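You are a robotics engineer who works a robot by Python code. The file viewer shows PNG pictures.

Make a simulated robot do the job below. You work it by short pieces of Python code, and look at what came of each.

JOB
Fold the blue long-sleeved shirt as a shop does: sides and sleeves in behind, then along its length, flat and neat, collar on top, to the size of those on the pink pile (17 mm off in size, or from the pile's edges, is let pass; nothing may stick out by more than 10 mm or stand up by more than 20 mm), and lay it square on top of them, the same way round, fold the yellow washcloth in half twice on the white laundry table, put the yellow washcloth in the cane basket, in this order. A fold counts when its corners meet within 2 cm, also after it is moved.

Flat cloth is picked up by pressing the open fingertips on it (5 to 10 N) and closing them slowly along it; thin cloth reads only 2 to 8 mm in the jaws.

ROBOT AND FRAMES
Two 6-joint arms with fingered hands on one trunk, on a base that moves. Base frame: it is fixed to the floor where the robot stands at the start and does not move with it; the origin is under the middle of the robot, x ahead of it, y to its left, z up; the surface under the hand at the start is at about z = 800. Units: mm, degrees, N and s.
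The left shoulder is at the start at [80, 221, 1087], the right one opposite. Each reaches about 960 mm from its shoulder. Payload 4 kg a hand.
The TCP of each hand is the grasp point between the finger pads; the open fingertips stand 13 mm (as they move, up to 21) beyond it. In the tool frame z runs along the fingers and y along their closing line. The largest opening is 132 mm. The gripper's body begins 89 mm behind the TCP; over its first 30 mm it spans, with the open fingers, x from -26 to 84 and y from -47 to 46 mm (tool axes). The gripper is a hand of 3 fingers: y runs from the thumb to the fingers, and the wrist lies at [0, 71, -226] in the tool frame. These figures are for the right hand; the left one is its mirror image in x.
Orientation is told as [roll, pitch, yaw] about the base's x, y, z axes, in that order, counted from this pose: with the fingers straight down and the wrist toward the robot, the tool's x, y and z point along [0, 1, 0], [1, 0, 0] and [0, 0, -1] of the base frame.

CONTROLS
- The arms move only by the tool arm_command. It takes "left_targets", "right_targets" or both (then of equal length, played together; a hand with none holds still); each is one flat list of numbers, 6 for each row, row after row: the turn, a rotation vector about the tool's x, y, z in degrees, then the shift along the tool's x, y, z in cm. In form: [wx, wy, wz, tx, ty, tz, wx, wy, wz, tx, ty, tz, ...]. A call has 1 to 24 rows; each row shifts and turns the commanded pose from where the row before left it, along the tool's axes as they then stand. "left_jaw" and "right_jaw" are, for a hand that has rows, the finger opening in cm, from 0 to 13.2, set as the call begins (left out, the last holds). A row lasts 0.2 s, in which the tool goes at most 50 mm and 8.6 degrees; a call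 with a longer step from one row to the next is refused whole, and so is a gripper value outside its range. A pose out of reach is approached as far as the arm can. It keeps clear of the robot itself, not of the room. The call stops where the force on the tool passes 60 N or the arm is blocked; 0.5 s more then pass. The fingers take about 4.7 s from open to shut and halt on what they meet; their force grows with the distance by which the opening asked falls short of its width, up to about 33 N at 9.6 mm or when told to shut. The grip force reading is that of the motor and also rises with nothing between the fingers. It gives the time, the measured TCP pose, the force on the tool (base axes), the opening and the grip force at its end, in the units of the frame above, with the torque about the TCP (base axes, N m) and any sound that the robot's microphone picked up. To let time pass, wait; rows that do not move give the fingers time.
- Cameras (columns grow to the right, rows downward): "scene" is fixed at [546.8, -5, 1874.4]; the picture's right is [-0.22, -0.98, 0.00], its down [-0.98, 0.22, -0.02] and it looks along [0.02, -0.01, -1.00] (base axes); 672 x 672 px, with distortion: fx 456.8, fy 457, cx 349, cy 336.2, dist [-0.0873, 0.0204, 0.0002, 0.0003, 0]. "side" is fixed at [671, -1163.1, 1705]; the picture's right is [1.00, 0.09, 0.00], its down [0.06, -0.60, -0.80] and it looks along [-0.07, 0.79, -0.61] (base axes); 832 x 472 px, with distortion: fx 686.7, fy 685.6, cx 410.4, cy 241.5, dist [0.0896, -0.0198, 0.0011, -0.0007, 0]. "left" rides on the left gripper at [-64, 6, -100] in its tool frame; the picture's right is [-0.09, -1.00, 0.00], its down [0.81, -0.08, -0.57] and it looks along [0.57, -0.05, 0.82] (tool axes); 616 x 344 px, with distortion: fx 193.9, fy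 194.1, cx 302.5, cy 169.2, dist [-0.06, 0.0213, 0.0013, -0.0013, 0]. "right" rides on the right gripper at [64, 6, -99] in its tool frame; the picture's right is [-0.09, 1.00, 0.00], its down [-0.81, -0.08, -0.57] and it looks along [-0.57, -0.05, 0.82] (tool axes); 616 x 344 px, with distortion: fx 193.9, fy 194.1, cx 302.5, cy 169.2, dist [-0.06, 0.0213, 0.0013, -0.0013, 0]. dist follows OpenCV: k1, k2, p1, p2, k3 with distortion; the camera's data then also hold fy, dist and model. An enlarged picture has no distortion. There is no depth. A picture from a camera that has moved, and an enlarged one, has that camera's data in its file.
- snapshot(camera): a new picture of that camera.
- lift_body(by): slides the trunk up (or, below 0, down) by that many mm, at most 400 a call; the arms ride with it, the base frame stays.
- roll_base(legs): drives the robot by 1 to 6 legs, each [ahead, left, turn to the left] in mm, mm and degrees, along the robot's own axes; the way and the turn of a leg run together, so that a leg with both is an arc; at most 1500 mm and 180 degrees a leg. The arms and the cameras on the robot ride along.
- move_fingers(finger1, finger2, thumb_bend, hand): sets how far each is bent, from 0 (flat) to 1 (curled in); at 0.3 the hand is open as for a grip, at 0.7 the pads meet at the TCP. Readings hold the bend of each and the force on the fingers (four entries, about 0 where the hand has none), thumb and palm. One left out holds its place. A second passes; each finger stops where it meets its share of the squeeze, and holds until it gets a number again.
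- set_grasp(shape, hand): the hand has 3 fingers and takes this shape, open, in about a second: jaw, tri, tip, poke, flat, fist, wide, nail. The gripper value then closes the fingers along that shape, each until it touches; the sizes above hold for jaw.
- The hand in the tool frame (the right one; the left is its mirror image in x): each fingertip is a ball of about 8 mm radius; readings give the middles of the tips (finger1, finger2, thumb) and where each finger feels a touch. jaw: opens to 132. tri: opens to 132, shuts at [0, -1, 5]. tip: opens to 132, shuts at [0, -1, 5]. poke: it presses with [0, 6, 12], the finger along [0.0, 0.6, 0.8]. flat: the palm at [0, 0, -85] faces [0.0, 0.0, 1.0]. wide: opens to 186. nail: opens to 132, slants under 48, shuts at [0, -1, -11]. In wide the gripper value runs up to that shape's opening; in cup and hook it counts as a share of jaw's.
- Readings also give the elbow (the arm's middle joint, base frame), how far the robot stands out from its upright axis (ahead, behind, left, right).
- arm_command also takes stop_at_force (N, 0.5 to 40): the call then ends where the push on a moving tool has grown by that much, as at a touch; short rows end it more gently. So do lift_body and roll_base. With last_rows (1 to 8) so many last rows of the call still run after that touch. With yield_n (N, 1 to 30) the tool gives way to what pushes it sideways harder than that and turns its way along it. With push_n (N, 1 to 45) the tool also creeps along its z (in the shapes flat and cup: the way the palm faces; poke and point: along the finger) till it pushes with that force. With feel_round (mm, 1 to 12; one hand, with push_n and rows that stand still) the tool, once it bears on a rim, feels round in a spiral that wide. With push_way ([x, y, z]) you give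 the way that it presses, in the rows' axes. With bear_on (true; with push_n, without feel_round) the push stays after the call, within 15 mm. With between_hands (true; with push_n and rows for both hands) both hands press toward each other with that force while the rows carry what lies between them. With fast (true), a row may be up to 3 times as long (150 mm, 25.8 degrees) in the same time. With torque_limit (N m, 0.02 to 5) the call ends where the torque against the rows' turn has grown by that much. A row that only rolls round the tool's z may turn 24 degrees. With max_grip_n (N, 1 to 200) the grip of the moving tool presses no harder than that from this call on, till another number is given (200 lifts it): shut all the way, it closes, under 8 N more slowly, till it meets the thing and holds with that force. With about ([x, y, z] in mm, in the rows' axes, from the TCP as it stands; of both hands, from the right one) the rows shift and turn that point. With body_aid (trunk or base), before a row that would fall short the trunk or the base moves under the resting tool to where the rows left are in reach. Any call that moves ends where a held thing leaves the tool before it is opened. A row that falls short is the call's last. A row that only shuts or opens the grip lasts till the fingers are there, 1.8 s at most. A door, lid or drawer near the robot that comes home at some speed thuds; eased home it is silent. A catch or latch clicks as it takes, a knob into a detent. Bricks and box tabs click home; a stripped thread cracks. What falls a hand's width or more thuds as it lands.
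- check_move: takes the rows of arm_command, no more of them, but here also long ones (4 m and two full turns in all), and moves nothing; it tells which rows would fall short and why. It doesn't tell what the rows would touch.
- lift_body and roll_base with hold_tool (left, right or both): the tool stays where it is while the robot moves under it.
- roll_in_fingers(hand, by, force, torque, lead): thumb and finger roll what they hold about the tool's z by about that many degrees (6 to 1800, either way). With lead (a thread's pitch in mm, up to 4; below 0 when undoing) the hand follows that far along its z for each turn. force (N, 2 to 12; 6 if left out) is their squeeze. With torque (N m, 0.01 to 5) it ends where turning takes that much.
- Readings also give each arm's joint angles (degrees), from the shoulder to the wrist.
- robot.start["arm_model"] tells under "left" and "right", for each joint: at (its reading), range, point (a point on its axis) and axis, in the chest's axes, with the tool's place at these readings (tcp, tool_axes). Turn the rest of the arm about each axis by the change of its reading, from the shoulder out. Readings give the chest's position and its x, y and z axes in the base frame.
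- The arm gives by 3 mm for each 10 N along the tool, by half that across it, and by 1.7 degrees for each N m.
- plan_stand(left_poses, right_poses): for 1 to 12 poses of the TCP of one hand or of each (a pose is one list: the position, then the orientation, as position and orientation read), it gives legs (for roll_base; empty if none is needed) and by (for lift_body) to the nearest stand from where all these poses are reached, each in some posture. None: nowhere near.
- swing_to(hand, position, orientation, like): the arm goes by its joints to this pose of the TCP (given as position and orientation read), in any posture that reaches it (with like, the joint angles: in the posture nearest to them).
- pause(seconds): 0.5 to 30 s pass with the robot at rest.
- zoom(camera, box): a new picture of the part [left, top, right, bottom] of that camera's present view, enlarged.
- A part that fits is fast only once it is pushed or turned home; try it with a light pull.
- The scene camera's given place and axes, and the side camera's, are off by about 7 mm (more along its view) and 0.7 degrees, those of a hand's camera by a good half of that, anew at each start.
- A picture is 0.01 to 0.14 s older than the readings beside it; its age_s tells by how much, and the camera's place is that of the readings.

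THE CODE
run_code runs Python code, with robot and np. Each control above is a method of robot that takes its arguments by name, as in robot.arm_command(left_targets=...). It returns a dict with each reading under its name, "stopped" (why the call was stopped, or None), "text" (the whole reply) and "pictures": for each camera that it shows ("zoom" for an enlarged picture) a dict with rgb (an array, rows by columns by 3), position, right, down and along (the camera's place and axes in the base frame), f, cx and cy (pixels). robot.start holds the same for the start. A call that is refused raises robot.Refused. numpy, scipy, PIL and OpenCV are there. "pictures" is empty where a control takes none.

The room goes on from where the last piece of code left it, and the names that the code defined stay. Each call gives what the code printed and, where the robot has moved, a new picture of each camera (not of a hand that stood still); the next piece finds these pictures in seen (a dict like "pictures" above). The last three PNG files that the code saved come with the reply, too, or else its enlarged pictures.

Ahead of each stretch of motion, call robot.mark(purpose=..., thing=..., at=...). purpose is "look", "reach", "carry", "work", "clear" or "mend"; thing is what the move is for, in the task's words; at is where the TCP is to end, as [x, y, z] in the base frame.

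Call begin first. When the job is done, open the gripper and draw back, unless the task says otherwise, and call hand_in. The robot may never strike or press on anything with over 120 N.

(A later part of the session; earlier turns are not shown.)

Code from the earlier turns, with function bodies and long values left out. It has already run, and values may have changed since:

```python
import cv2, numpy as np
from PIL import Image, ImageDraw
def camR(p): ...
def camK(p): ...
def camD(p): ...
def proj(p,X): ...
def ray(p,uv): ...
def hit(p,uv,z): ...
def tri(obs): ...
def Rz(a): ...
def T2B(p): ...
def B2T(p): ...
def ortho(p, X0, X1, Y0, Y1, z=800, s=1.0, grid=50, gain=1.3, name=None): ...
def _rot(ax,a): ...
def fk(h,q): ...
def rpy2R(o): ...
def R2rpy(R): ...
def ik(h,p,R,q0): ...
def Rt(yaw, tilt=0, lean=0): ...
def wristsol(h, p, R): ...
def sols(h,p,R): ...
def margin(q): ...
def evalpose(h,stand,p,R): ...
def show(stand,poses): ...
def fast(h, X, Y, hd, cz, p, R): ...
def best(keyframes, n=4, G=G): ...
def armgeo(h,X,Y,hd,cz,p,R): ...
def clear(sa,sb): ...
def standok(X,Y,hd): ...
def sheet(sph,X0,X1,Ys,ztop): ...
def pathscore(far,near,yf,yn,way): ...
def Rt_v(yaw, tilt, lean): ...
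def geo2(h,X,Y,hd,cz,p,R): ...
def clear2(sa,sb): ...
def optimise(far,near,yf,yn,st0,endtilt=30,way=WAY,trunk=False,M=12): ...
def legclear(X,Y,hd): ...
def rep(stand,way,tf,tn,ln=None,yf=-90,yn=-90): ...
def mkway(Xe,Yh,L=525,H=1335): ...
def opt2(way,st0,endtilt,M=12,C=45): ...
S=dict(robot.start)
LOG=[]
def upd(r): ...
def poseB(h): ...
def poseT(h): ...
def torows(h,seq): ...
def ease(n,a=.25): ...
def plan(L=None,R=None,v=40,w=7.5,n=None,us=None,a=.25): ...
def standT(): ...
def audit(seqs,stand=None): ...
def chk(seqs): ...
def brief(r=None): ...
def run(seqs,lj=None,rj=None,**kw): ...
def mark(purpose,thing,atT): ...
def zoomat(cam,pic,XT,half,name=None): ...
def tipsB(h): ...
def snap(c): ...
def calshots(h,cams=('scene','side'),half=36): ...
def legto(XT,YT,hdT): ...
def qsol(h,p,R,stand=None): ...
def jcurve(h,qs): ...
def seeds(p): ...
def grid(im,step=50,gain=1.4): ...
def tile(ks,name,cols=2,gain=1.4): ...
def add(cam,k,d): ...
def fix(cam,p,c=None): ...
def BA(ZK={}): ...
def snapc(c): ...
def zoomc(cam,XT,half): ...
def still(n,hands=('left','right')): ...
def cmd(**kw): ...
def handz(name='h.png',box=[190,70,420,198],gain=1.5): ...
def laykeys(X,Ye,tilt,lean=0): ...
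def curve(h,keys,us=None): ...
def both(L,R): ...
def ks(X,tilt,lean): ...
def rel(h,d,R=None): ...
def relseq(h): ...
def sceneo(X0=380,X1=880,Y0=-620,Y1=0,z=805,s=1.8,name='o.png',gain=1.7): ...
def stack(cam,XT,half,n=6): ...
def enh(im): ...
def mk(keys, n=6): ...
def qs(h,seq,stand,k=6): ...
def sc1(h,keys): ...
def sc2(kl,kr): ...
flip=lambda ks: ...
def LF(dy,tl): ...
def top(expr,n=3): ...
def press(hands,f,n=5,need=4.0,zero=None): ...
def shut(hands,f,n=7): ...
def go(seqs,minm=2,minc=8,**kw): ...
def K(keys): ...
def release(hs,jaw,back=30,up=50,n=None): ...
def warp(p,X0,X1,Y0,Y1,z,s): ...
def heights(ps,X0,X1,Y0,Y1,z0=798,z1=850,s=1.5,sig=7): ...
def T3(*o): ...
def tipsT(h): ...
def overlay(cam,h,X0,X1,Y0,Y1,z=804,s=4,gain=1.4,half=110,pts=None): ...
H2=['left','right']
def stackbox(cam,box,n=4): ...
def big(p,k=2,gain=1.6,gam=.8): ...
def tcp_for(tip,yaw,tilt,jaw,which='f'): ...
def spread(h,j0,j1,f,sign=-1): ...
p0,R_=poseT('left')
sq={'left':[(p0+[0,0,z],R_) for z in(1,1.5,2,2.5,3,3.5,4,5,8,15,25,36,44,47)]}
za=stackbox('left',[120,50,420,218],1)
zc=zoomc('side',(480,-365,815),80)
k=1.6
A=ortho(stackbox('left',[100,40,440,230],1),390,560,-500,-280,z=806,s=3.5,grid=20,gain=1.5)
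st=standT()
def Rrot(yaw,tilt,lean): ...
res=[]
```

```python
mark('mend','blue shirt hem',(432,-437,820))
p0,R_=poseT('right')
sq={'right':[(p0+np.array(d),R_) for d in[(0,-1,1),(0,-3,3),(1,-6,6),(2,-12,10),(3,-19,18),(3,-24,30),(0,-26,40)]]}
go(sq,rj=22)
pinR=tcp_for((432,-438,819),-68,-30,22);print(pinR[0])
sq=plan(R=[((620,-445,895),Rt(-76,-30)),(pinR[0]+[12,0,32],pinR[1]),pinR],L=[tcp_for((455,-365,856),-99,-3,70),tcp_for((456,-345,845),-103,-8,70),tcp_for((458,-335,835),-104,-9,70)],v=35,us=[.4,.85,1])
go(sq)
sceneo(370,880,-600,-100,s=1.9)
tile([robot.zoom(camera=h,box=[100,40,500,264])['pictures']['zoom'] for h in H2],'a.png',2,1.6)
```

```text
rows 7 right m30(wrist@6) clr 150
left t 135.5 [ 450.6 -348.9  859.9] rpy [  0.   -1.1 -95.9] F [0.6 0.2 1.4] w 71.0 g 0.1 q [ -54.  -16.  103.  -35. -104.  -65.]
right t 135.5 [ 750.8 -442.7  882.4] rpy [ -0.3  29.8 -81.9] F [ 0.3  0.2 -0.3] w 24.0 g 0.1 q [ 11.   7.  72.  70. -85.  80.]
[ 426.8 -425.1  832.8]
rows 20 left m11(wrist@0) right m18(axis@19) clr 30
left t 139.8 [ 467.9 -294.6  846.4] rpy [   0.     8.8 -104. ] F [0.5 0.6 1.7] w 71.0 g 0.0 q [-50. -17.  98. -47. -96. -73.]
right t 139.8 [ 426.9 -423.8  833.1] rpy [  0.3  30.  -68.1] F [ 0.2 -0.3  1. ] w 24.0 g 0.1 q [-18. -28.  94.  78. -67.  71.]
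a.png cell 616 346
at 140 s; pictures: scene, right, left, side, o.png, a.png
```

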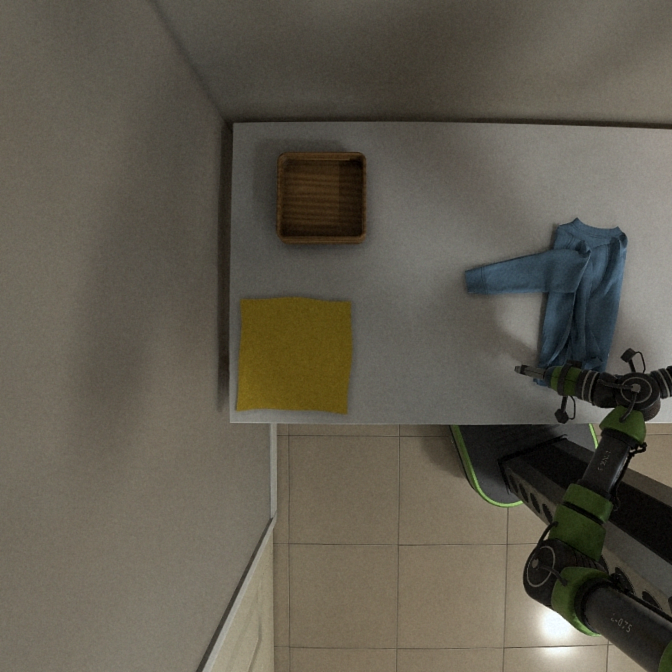

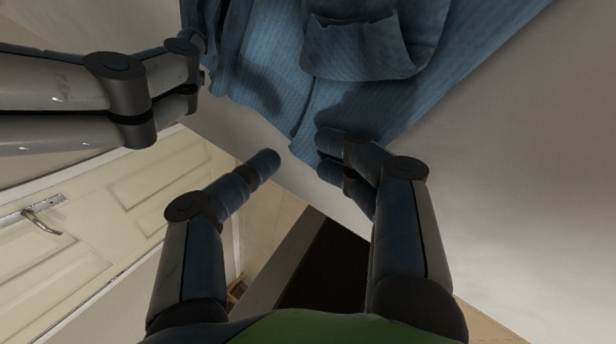

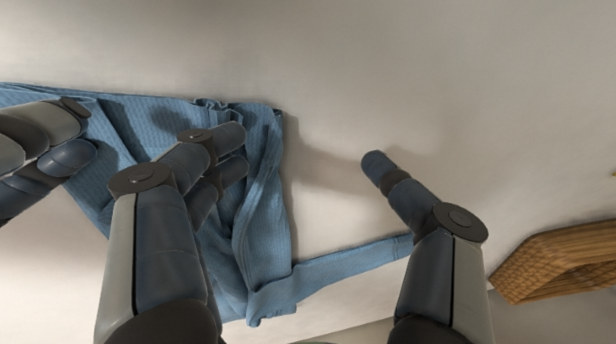

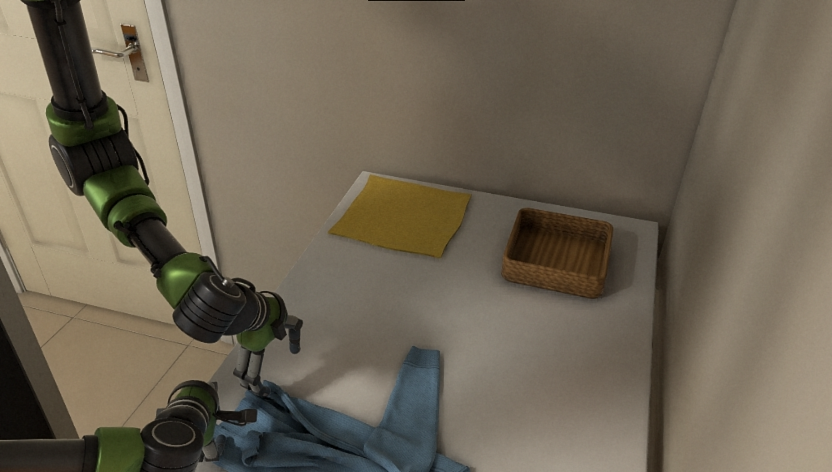

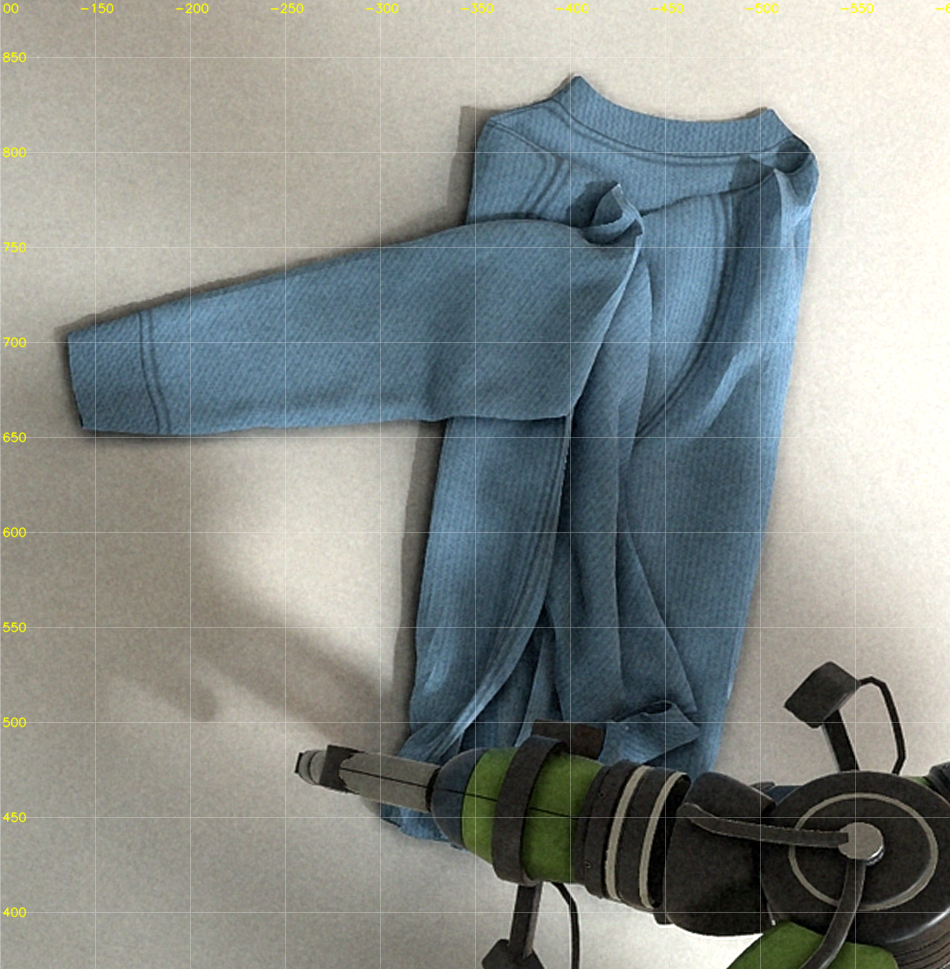

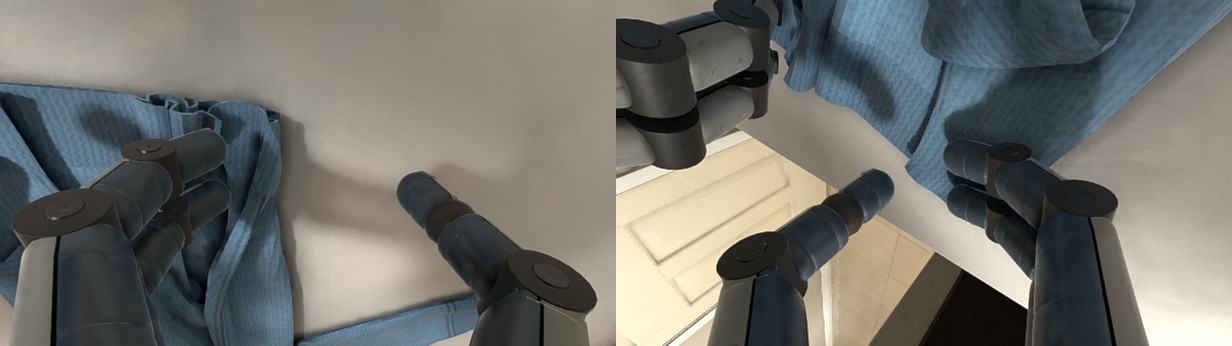

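```python
def down(h): return [float(x) for x in poseT(h)[1].T@np.array([0,0,-1.])]
r=cmd(**still(7,['right']),push_n=8,push_way=down('right'));print(tipsT('right'))
go(plan(L=[tcp_for((461,-321,822),-104,-9,70),tcp_for((463,-313,813.5),-104,-9,70)],v=8))
r=cmd(**still(4,['left']),push_n=5,push_way=down('left'));print(tipsT('left'))
z0=stackbox('left',[120,60,380,206],1)
p0,R_=poseT('left');d=np.array([.24,.97,0])
seq=[(p0+d*s,R_) for s in 72*ease(10,.2)]
r=cmd(left_targets=torows('left',seq),push_n=5,push_way=down('left'));print(tipsT('left'))
za=stackbox('left',[60,60,380,240],1);tile([z0,za],'a.png',2,1.7)
tile([zoomc('side',(480,-320,815),90),stackbox('right',[130,0,400,152],1)],'b.png',2,1.9)
```

```text
left t 141.8 [ 467.7 -294.9  846.5] rpy [   0.1    8.8 -104. ] F [0.3 0.6 1.8] w 71.0 g 0.1 q [-50. -17.  98. -47. -96. -73.]
right t 141.8 [ 427.6 -424.   824.9] rpy [  0.4  29.9 -68. ] F [ 0.1 -1.   6.9] w 22.1 g 0.0 q [-18. -28.  92.  78. -67.  69.]
[[ 443.4 -431.   812.8]
 [ 420.9 -439.4  812.5]
 [ 420.2 -406.   831.6]]
rows 6 left m20(wrist@0) clr 52
left t 144.4 [ 474.1 -272.5  825.6] rpy [  -0.1    9.3 -104. ] F [0.2 0.1 2.3] w 71.0 g 0.0 q [-46. -17.  94. -48. -90. -73.]
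right t 144.4 [ 427.3 -423.2  825.5] rpy [  0.4  30.  -68. ] F [-0.8  0.3 10.5] w 22.7 g 0.1 q [-18. -28.  92.  78. -67.  70.]
left t 145.4 [ 474.1 -272.6  823.9] rpy [  -0.1    9.3 -104. ] F [-0.2  0.5  3.6] w 71.0 g 0.1 q [-46. -16.  94. -48. -90. -73.]
right t 145.4 [ 427.3 -423.   825.6] rpy [  0.4  30.  -68. ] F [-0.8  0.5 11.1] w 22.7 g 0.0 q [-18. -28.  92.  78. -67.  70.]
[[ 452.  -311.2  812.8]
 [ 475.5 -317.   811.6]
 [ 485.3 -229.   826.6]]
left t 148.0 [ 491.5 -202.8  823.5] rpy [  -0.1    9.  -104. ] F [ 0.1 -1.3  5.8] w 72.0 g 0.0 q [-29. -17.  94. -50. -78. -84.]
right t 148.0 [ 427.2 -422.8  825.7] rpy [  0.4  30.1 -68. ] F [-1.   1.5 10.5] w 23.4 g 0.2 q [-18. -28.  92.  78. -67.  69.]
[[ 469.3 -242.1  811.9]
 [ 492.5 -248.   811.9]
 [ 502.7 -159.2  826. ]]
a.png cell 616 346
b.png cell 832 474
at 148 s; pictures: scene, right, left, side, a.png, b.png
```

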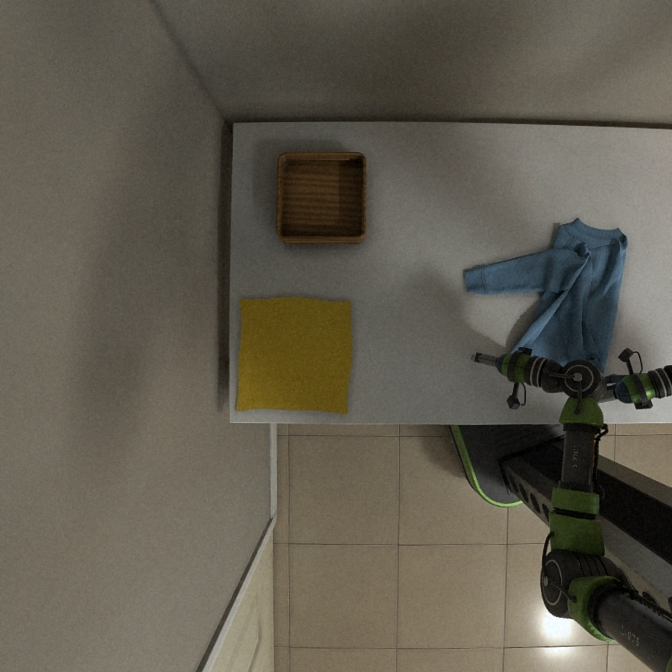

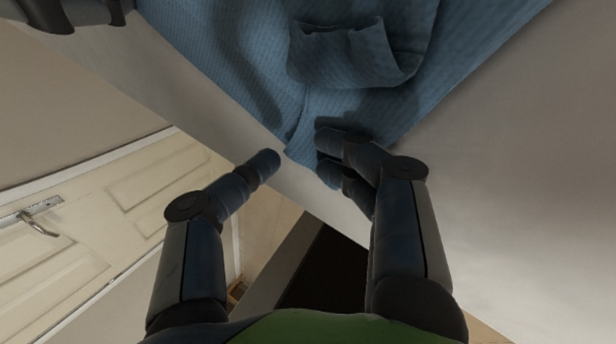

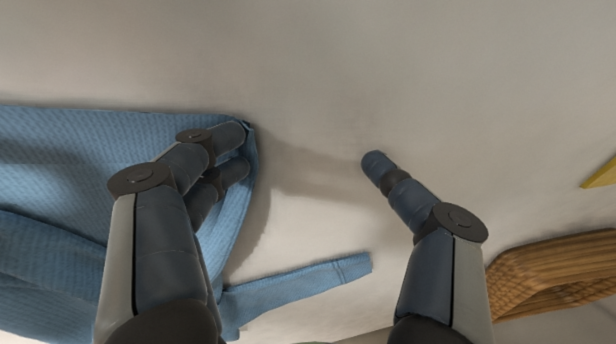

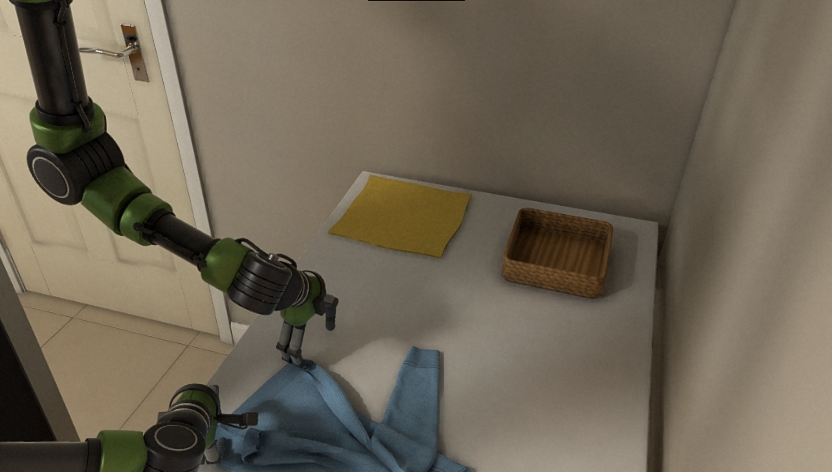

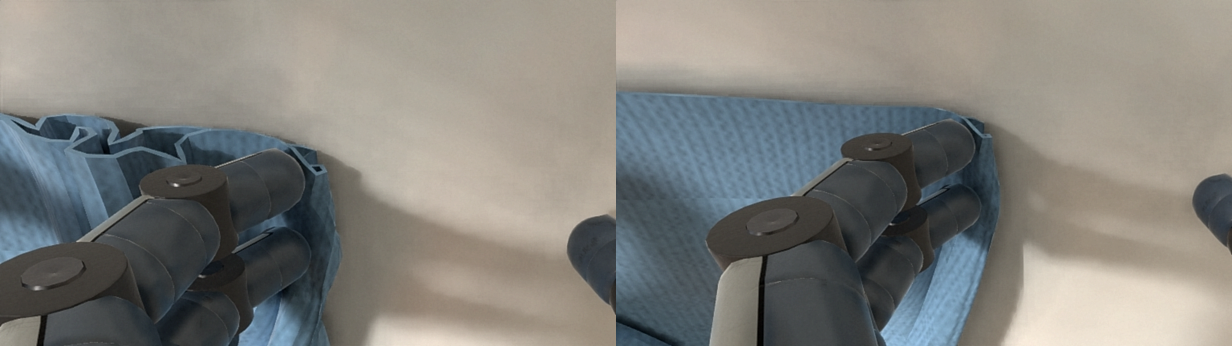

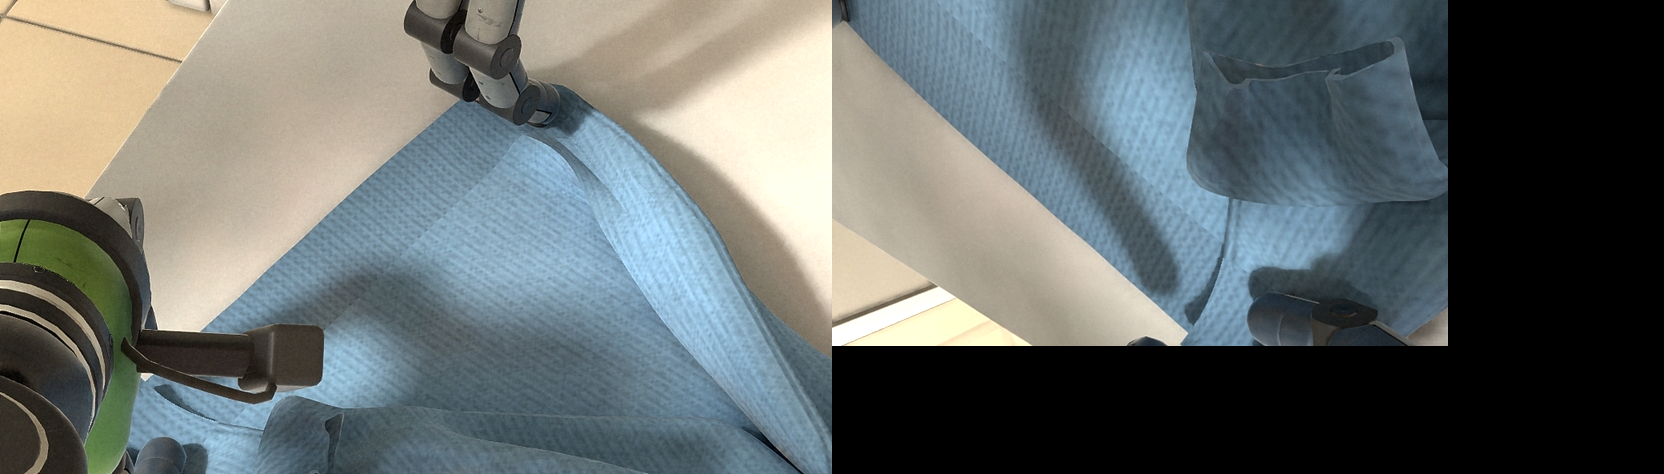

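```python
p0,R_=poseT('left')
seq=[(p0+d*s,R_) for s in(4,8,12,15)]
r=cmd(left_targets=torows('left',seq),push_n=4.5,push_way=down('left'))
z0=stackbox('left',[60,60,380,240],1)
p0,R_=poseT('left')
go(plan(L=[(p0+[0,1,12],R_),(p0+[0,6,42],Rt(-104,-2))],v=14))
za=stackbox('left',[40,40,460,275],1);tile([z0,za],'a.png',2,1.7)
zc=zoomc('side',(540,-300,815),110);tile([zc,stackbox('right',[100,0,400,168],1)],'b.png',2,1.9)
sceneo(370,880,-600,-100,s=1.9);
```

```text
left t 149.8 [ 495.3 -188.7  823.6] rpy [  -0.1    9.  -103.9] F [ 0.2 -1.2  5.8] w 71.7 g 0.1 q [-26. -17.  94. -50. -76. -86.]
right t 149.8 [ 427.4 -423.   825.8] rpy [  0.4  30.  -68. ] F [-0.5  1.  10.6] w 22.7 g 0.1 q [-18. -28.  92.  78. -67.  70.]
rows 5 left m39(wrist@4) clr 120
left t 151.4 [ 495.5 -182.1  865.4] rpy [   0.     2.4 -104.2] F [0.9 0.2 1.8] w 71.0 g 0.1 q [-19. -18. 104. -42. -76. -99.]
right t 151.4 [ 427.4 -422.9  825.8] rpy [  0.4  30.  -68. ] F [-0.9  0.9 10.8] w 23.0 g 0.0 q [-18. -28.  92.  78. -67.  70.]
a.png cell 616 346
b.png cell 832 474
at 151 s; pictures: scene, left, side, a.png, b.png, o.png
```

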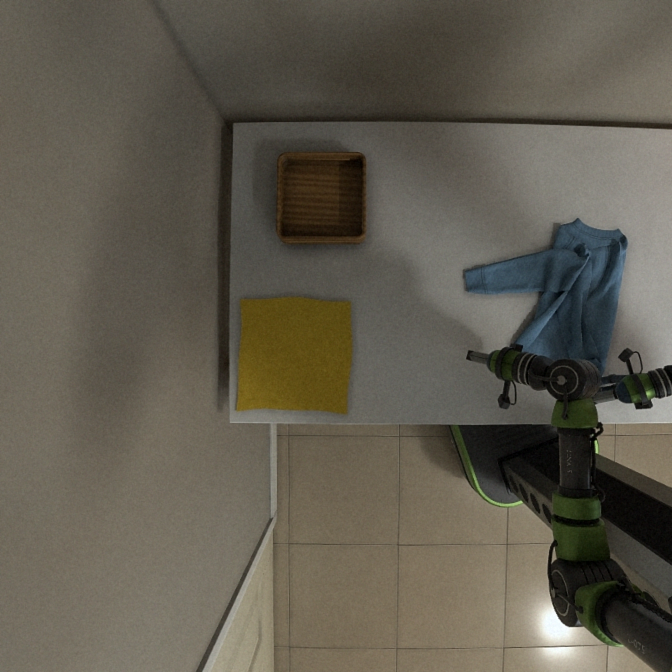

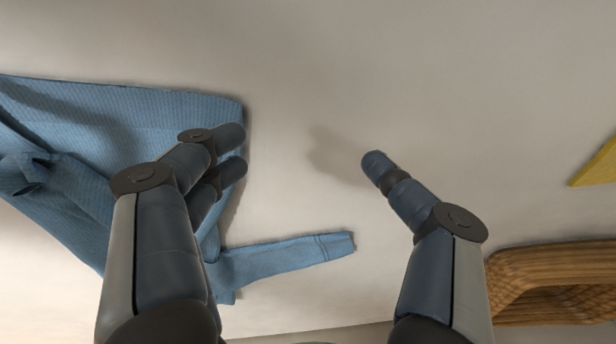

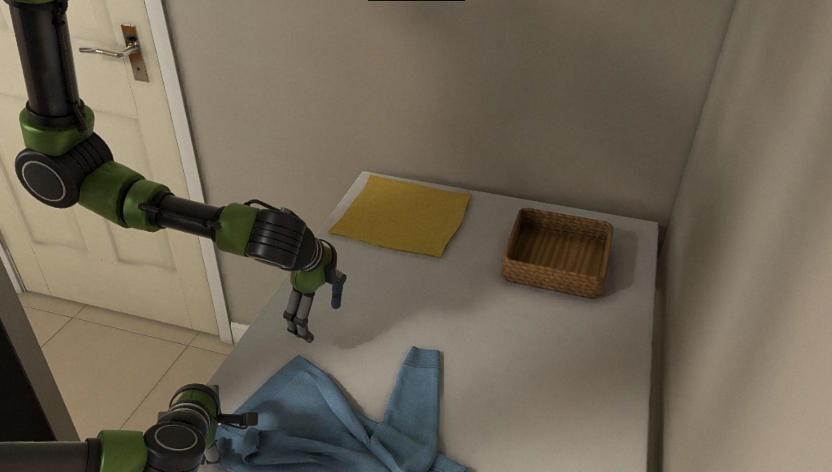

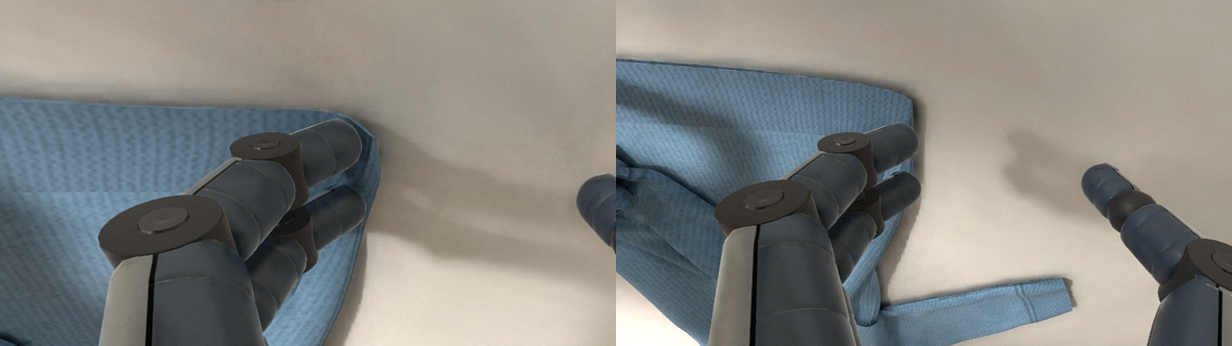

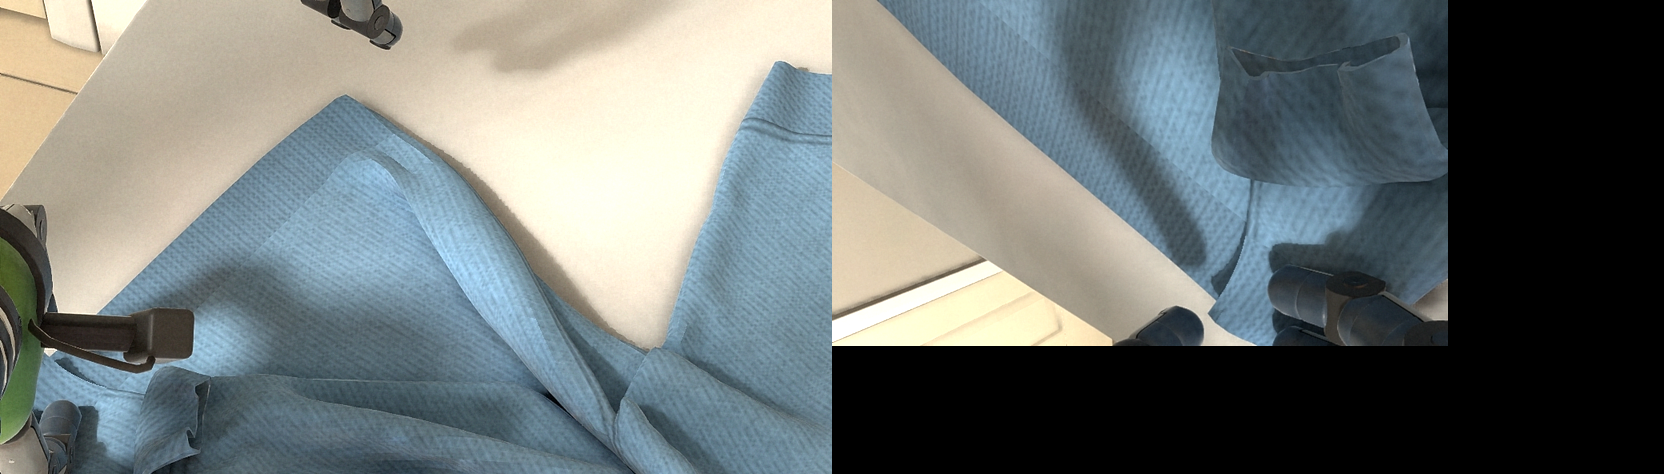

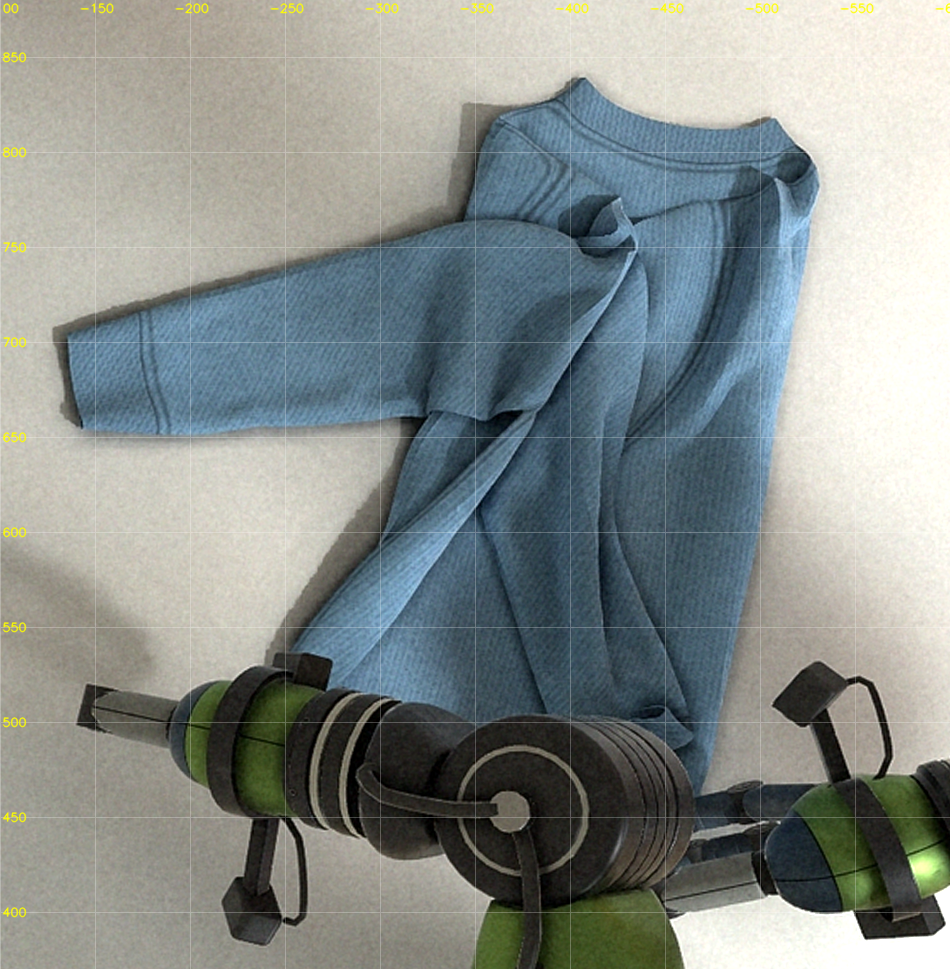

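```python
zs_=stack('scene',(570,-300,815),45,3);sd=stack('side',(550,-290,815),75,3)
Image.fromarray(np.hstack([big(zs_,1,1.9),cv2.resize(big(sd,1,1.9),(1180,672))])).save('a.png')
zl=stackbox('left',[150,70,330,300],2);Image.fromarray(big(zl,1.5)).save('b.png');print(zl['rgb'].shape)
Image.fromarray(np.hstack([ortho(p,430,690,-400,-200,z=z,s=2.2,grid=20,gain=1.9) for z in(805,) for p in(zs_,sd,snapc('left'))])).save('o.png')
```

```text
(346, 616, 3)
at 151 s; pictures: a.png, b.png, o.png
```

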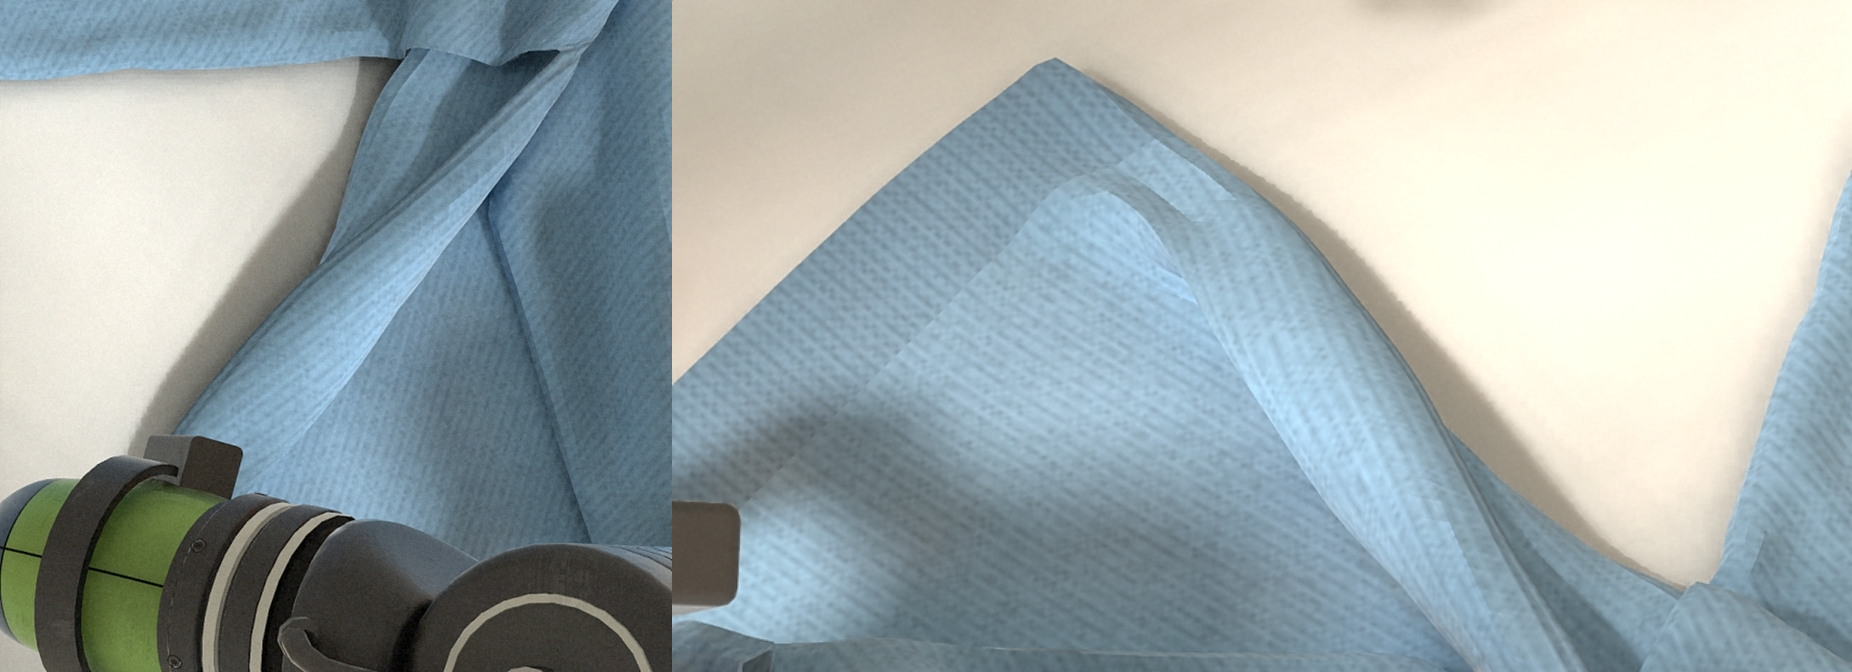

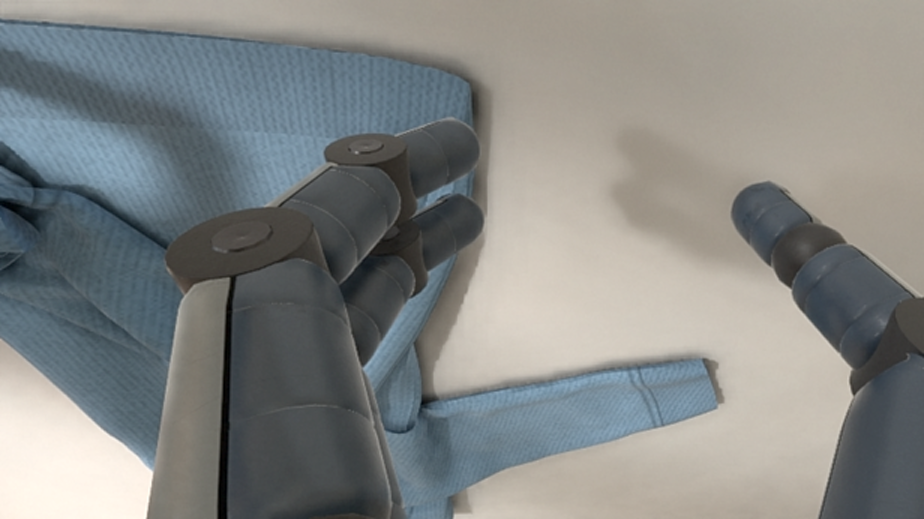

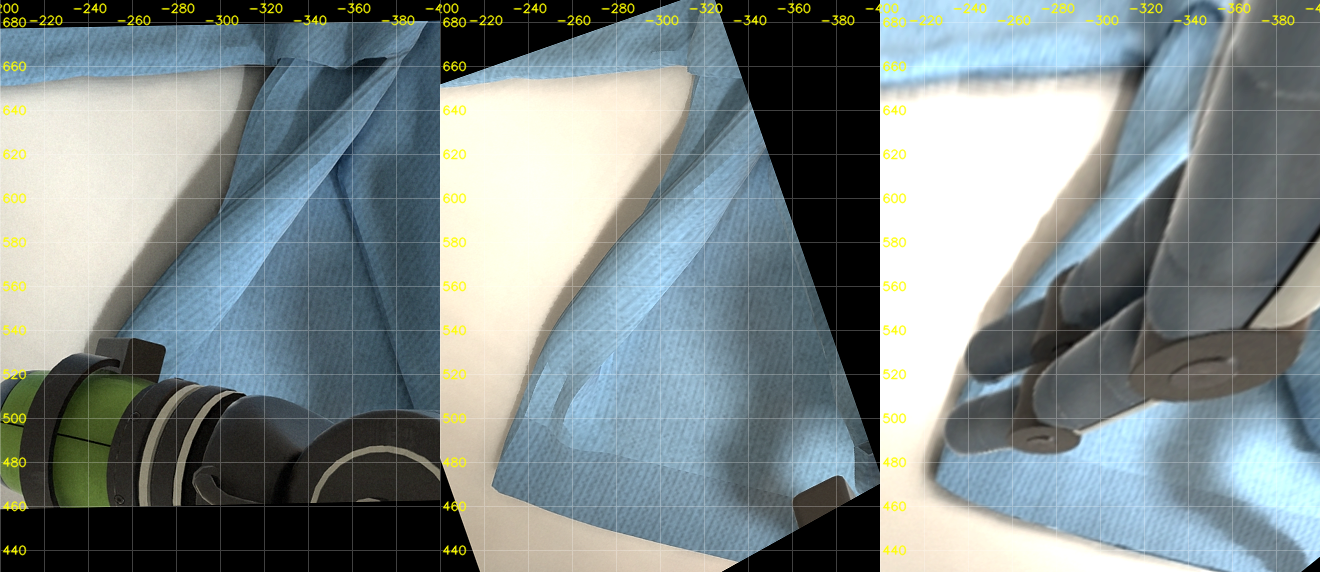

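```python
nin=np.array([-.585,-.81,0]);seam=np.array([549,-260,0.]);J=30
tp=lambda s,z,t=35:tcp_for(seam+nin*s+[0,0,z],-124,t,J,'t')
mark('mend','blue shirt hem',tp(6,809.5)[0])
go(plan(L=[tp(-32,835,22),tp(-20,813),tp(-12,810)],v=16),lj=J)
print(tipsT('left'))
go(plan(L=[tp(7,809.8)],v=7));print(tipsT('left'))
z0=stackbox('left',[170,70,430,216],1);zc=zoomc('side',(545,-270,815),75)
Image.fromarray(big(z0,1.5)).save('a.png');tile([zc],'b.png',1,1.9)
```

```text
rows 15 left m37(wrist@12) clr 155
left t 154.8 [ 546.4 -264.1  826.6] rpy [   0.   -34.9 -124.1] F [0.4 0.2 1.4] w 30.1 g 0.0 q [ -11.    0.   81.   -4.  -77. -133.]
right t 154.8 [ 427.4 -422.9  825.7] rpy [  0.4  30.  -68.1] F [-1.2  0.7 11.1] w 23.0 g 0.0 q [-18. -28.  92.  78. -67.  70.]
[[ 524.4 -275.4  835.3]
 [ 544.2 -289.   835.2]
 [ 556.2 -249.1  809.1]]
rows 4 left m37(wrist@3) clr 138
left t 156.0 [ 535.2 -280.4  827. ] rpy [   0.3  -35.2 -124.2] F [0.1 0.2 1.2] w 31.0 g 0.2 q [ -13.   -2.   83.   -4.  -78. -131.]
right t 156.0 [ 427.4 -422.9  825.7] rpy [  0.3  30.  -68.1] F [-1.3  0.6 10.8] w 23.0 g 0.1 q [-18. -28.  92.  78. -67.  70.]
[[ 513.1 -291.7  835.8]
 [ 532.9 -305.3  835.8]
 [ 545.  -265.5  809.4]]
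b.png cell 832 474
at 156 s; pictures: scene, left, side, a.png, b.png
```

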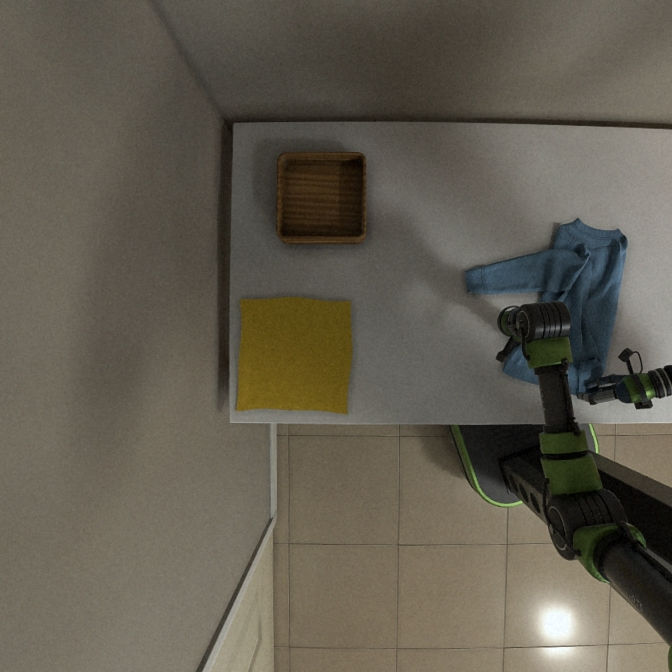

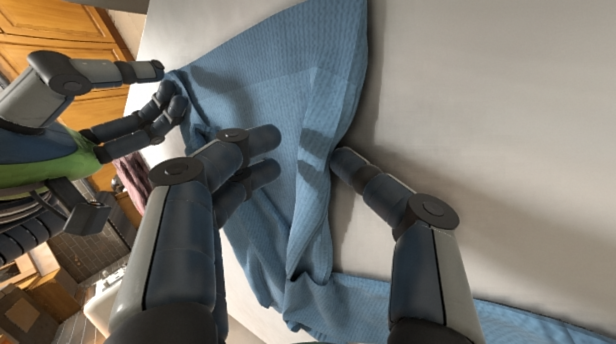

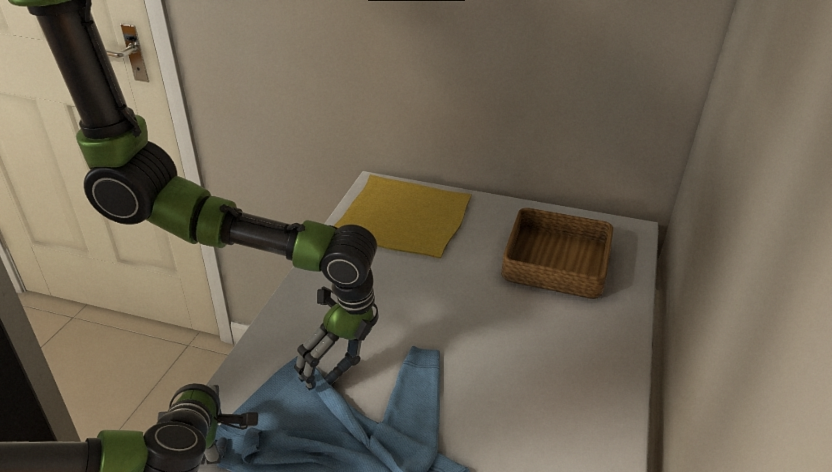

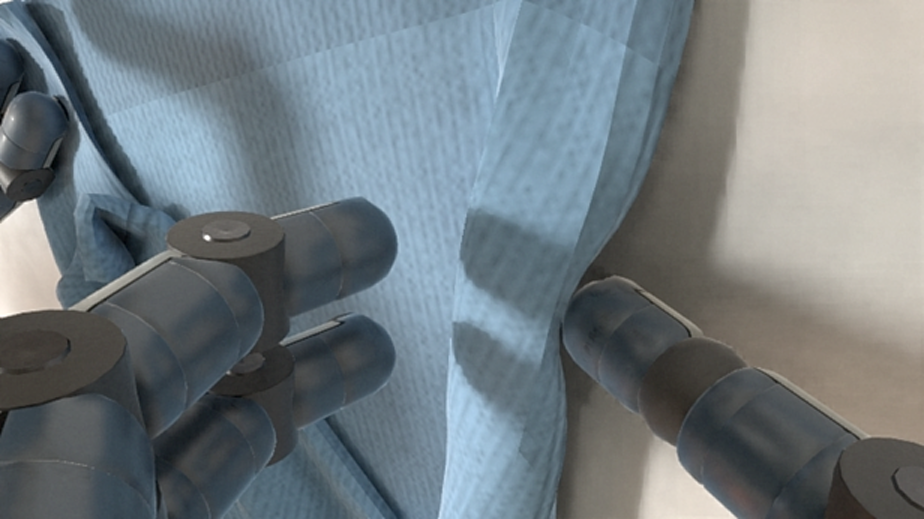

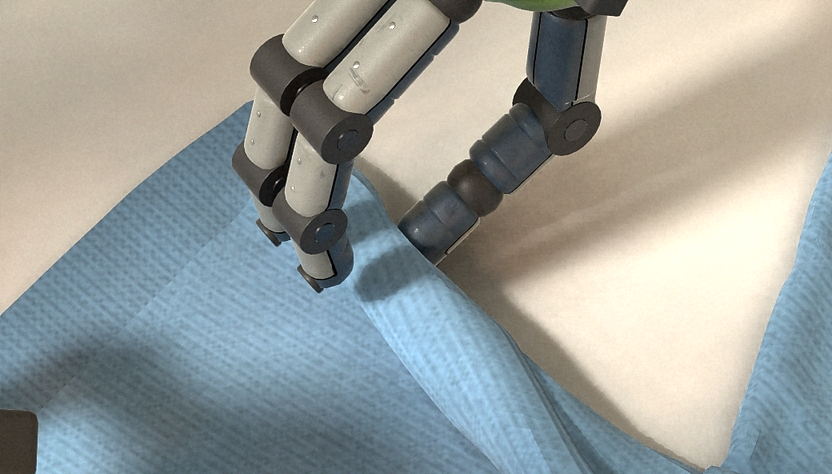

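```python
p0,R_=poseT('left');seq=[(p0-R_[:,1]*s,R_) for s in(2,4,6,8,9,9,9,9)]
r=cmd(left_targets=torows('left',seq),left_jaw=0,max_grip_n=8);print(S['left_fingertips'],tipsT('left'))
z0=stackbox('left',[170,70,430,216],1)
go(plan(L=K([((535,-280,845),-120,26),((531,-292,862),-114,14)]),v=9))
za=stackbox('left',[120,20,480,222],1);zc=zoomc('side',(530,-290,825),85)
tile([z0,za],'a.png',2,1.5);tile([zc,stackbox('right',[60,0,400,190],1)],'b.png',2,1.9)
```

```text
left t 158.2 [ 539.4 -274.8  821.9] rpy [   0.3  -35.3 -124.3] F [-0.8 -0.3  1.5] w 0.0 g 7.8 q [ -12.   -1.   81.   -3.  -77. -132.]
right t 158.2 [ 427.5 -423.2  825.9] rpy [  0.4  30.  -68.1] F [-1.   0.5 11.7] w 22.1 g 0.0 q [-18. -28.  92.  78. -67.  70.]
[[-11.4, 5.1, 6.2], [11.8, 5.3, 5.9], [0.3, -8.9, 4.8]] [[ 525.6 -274.8  819.7]
 [ 544.8 -287.8  820.2]
 [ 542.2 -271.3  812.8]]
rows 9 left m33(wrist@8) clr 106
left t 160.6 [ 530.9 -291.9  862.2] rpy [  -0.2  -13.9 -113.6] F [ 0.4 -0.   1.3] w 0.0 g 8.2 q [ -28.  -11.  100.  -25.  -82. -104.]
right t 160.6 [ 427.4 -423.   825.8] rpy [  0.4  30.  -68.1] F [-0.8  0.5 11. ] w 23.0 g 0.1 q [-18. -28.  92.  78. -67.  70.]
a.png cell 616 346
b.png cell 832 474
at 161 s; pictures: scene, left, side, a.png, b.png
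```

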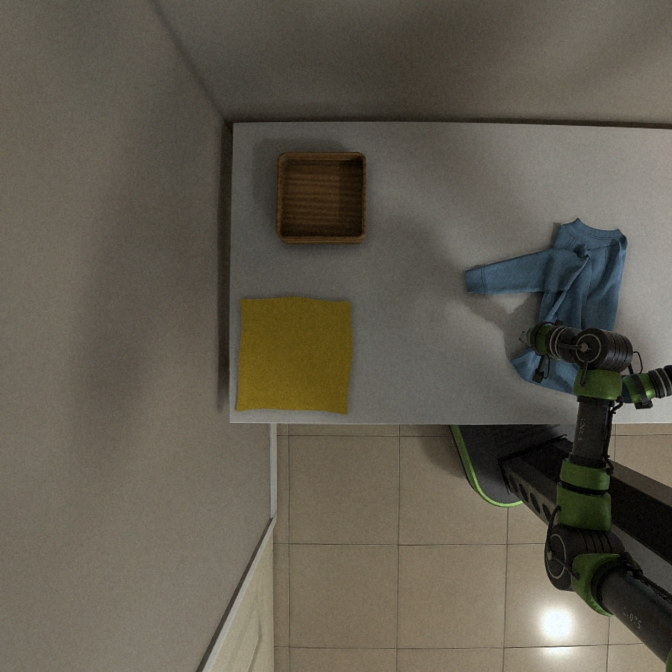

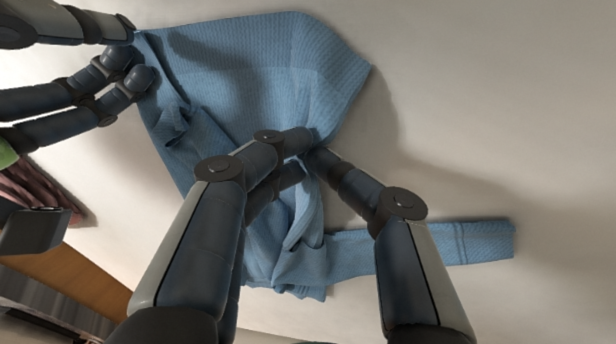

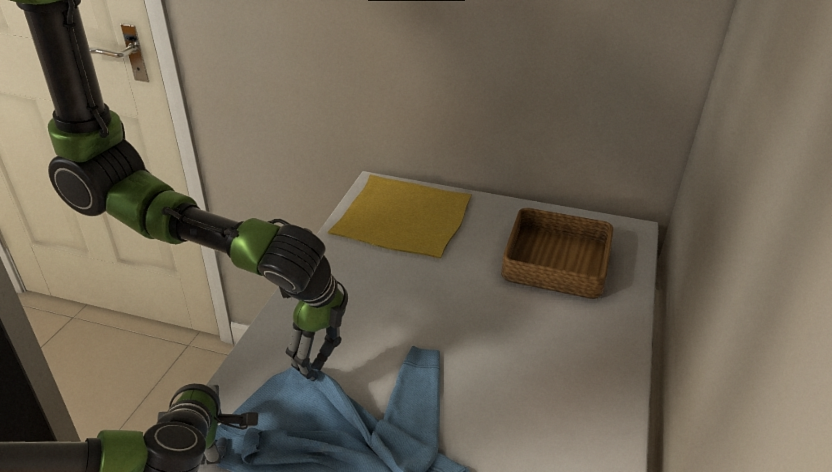

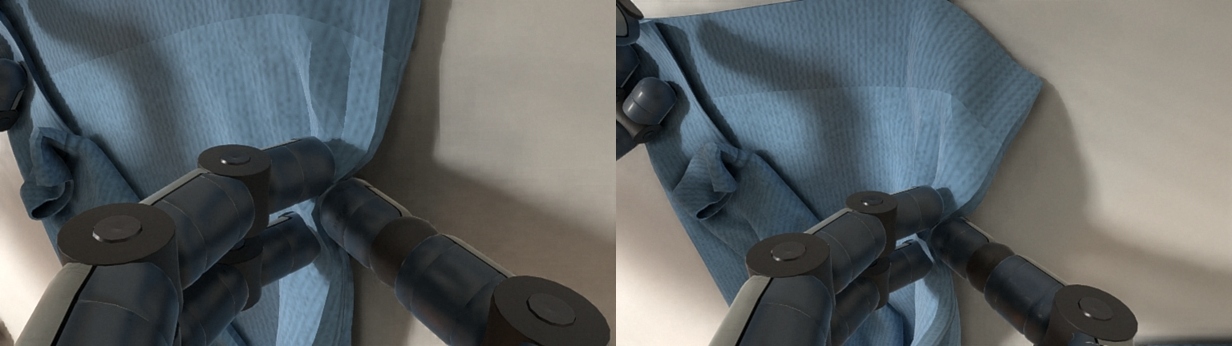

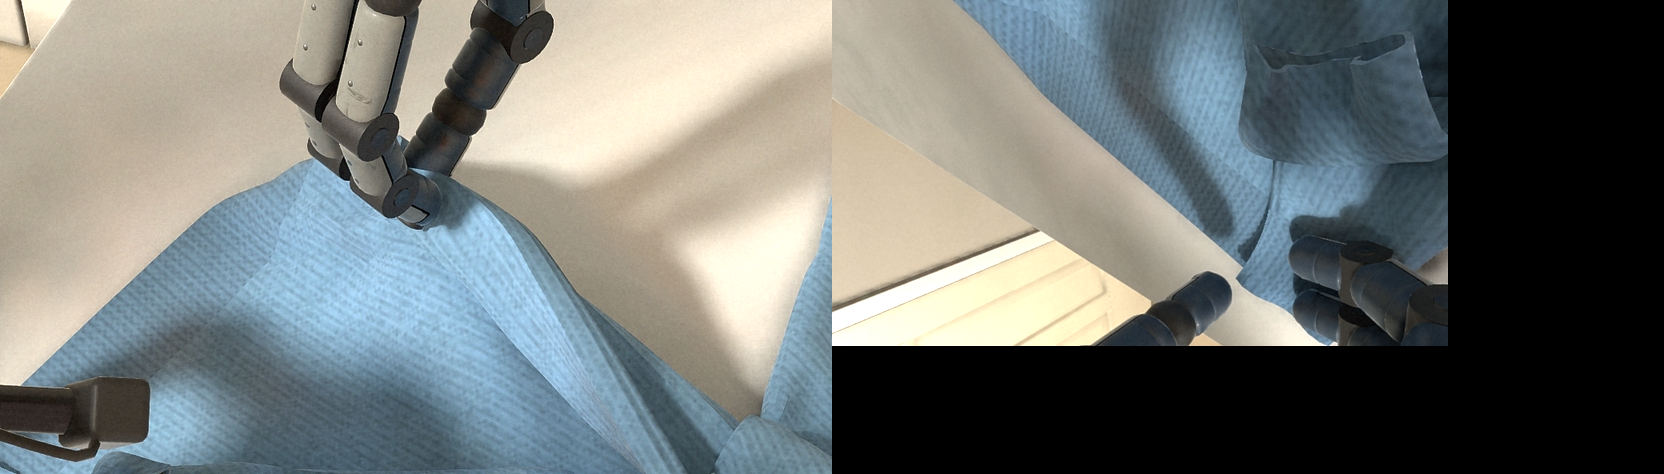

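```python
print(T3((snapc('left'),(372,67)),(snapc('scene'),(512,361))))
L=[((524,-305,866),Rt(-100,2,-4)),((516,-328,858),Rt(-88,-8,-6)),((513,-343,843),Rt(-84,-12,-6))]
go(plan(L=L,v=9,w=5))
za=stackbox('left',[120,20,480,222],1);zc=zoomc('side',(520,-300,825),85)
tile([za,stackbox('right',[60,0,400,190],1)],'a.png',2,1.5);tile([zc],'b.png',1,1.9)
```

```text
(array([ 495.6, -243.4,  822.5]), np.float64(0.7))
rows 16 left m1(wrist@15) clr 23
Traceback (most recent call last):
  File "code71", line 4, in <module>
    go(plan(L=L,v=9,w=5))
    ~~^^^^^^^^^^^^^^^^^^^
  File "code43", line 15, in go
    if min(G_[h][0].min() for h in seqs)<minm or clear2(G_['left'][1],G_['right'][1]).min()<minc: raise RuntimeError('path too tight')
                                                                                                  ^^^^^^^^^^^^^^^^^^^^^^^^^^^^^^^^^^^^
RuntimeError: path too tight
at 161 s; pictures: none, as the robot has not moved
```

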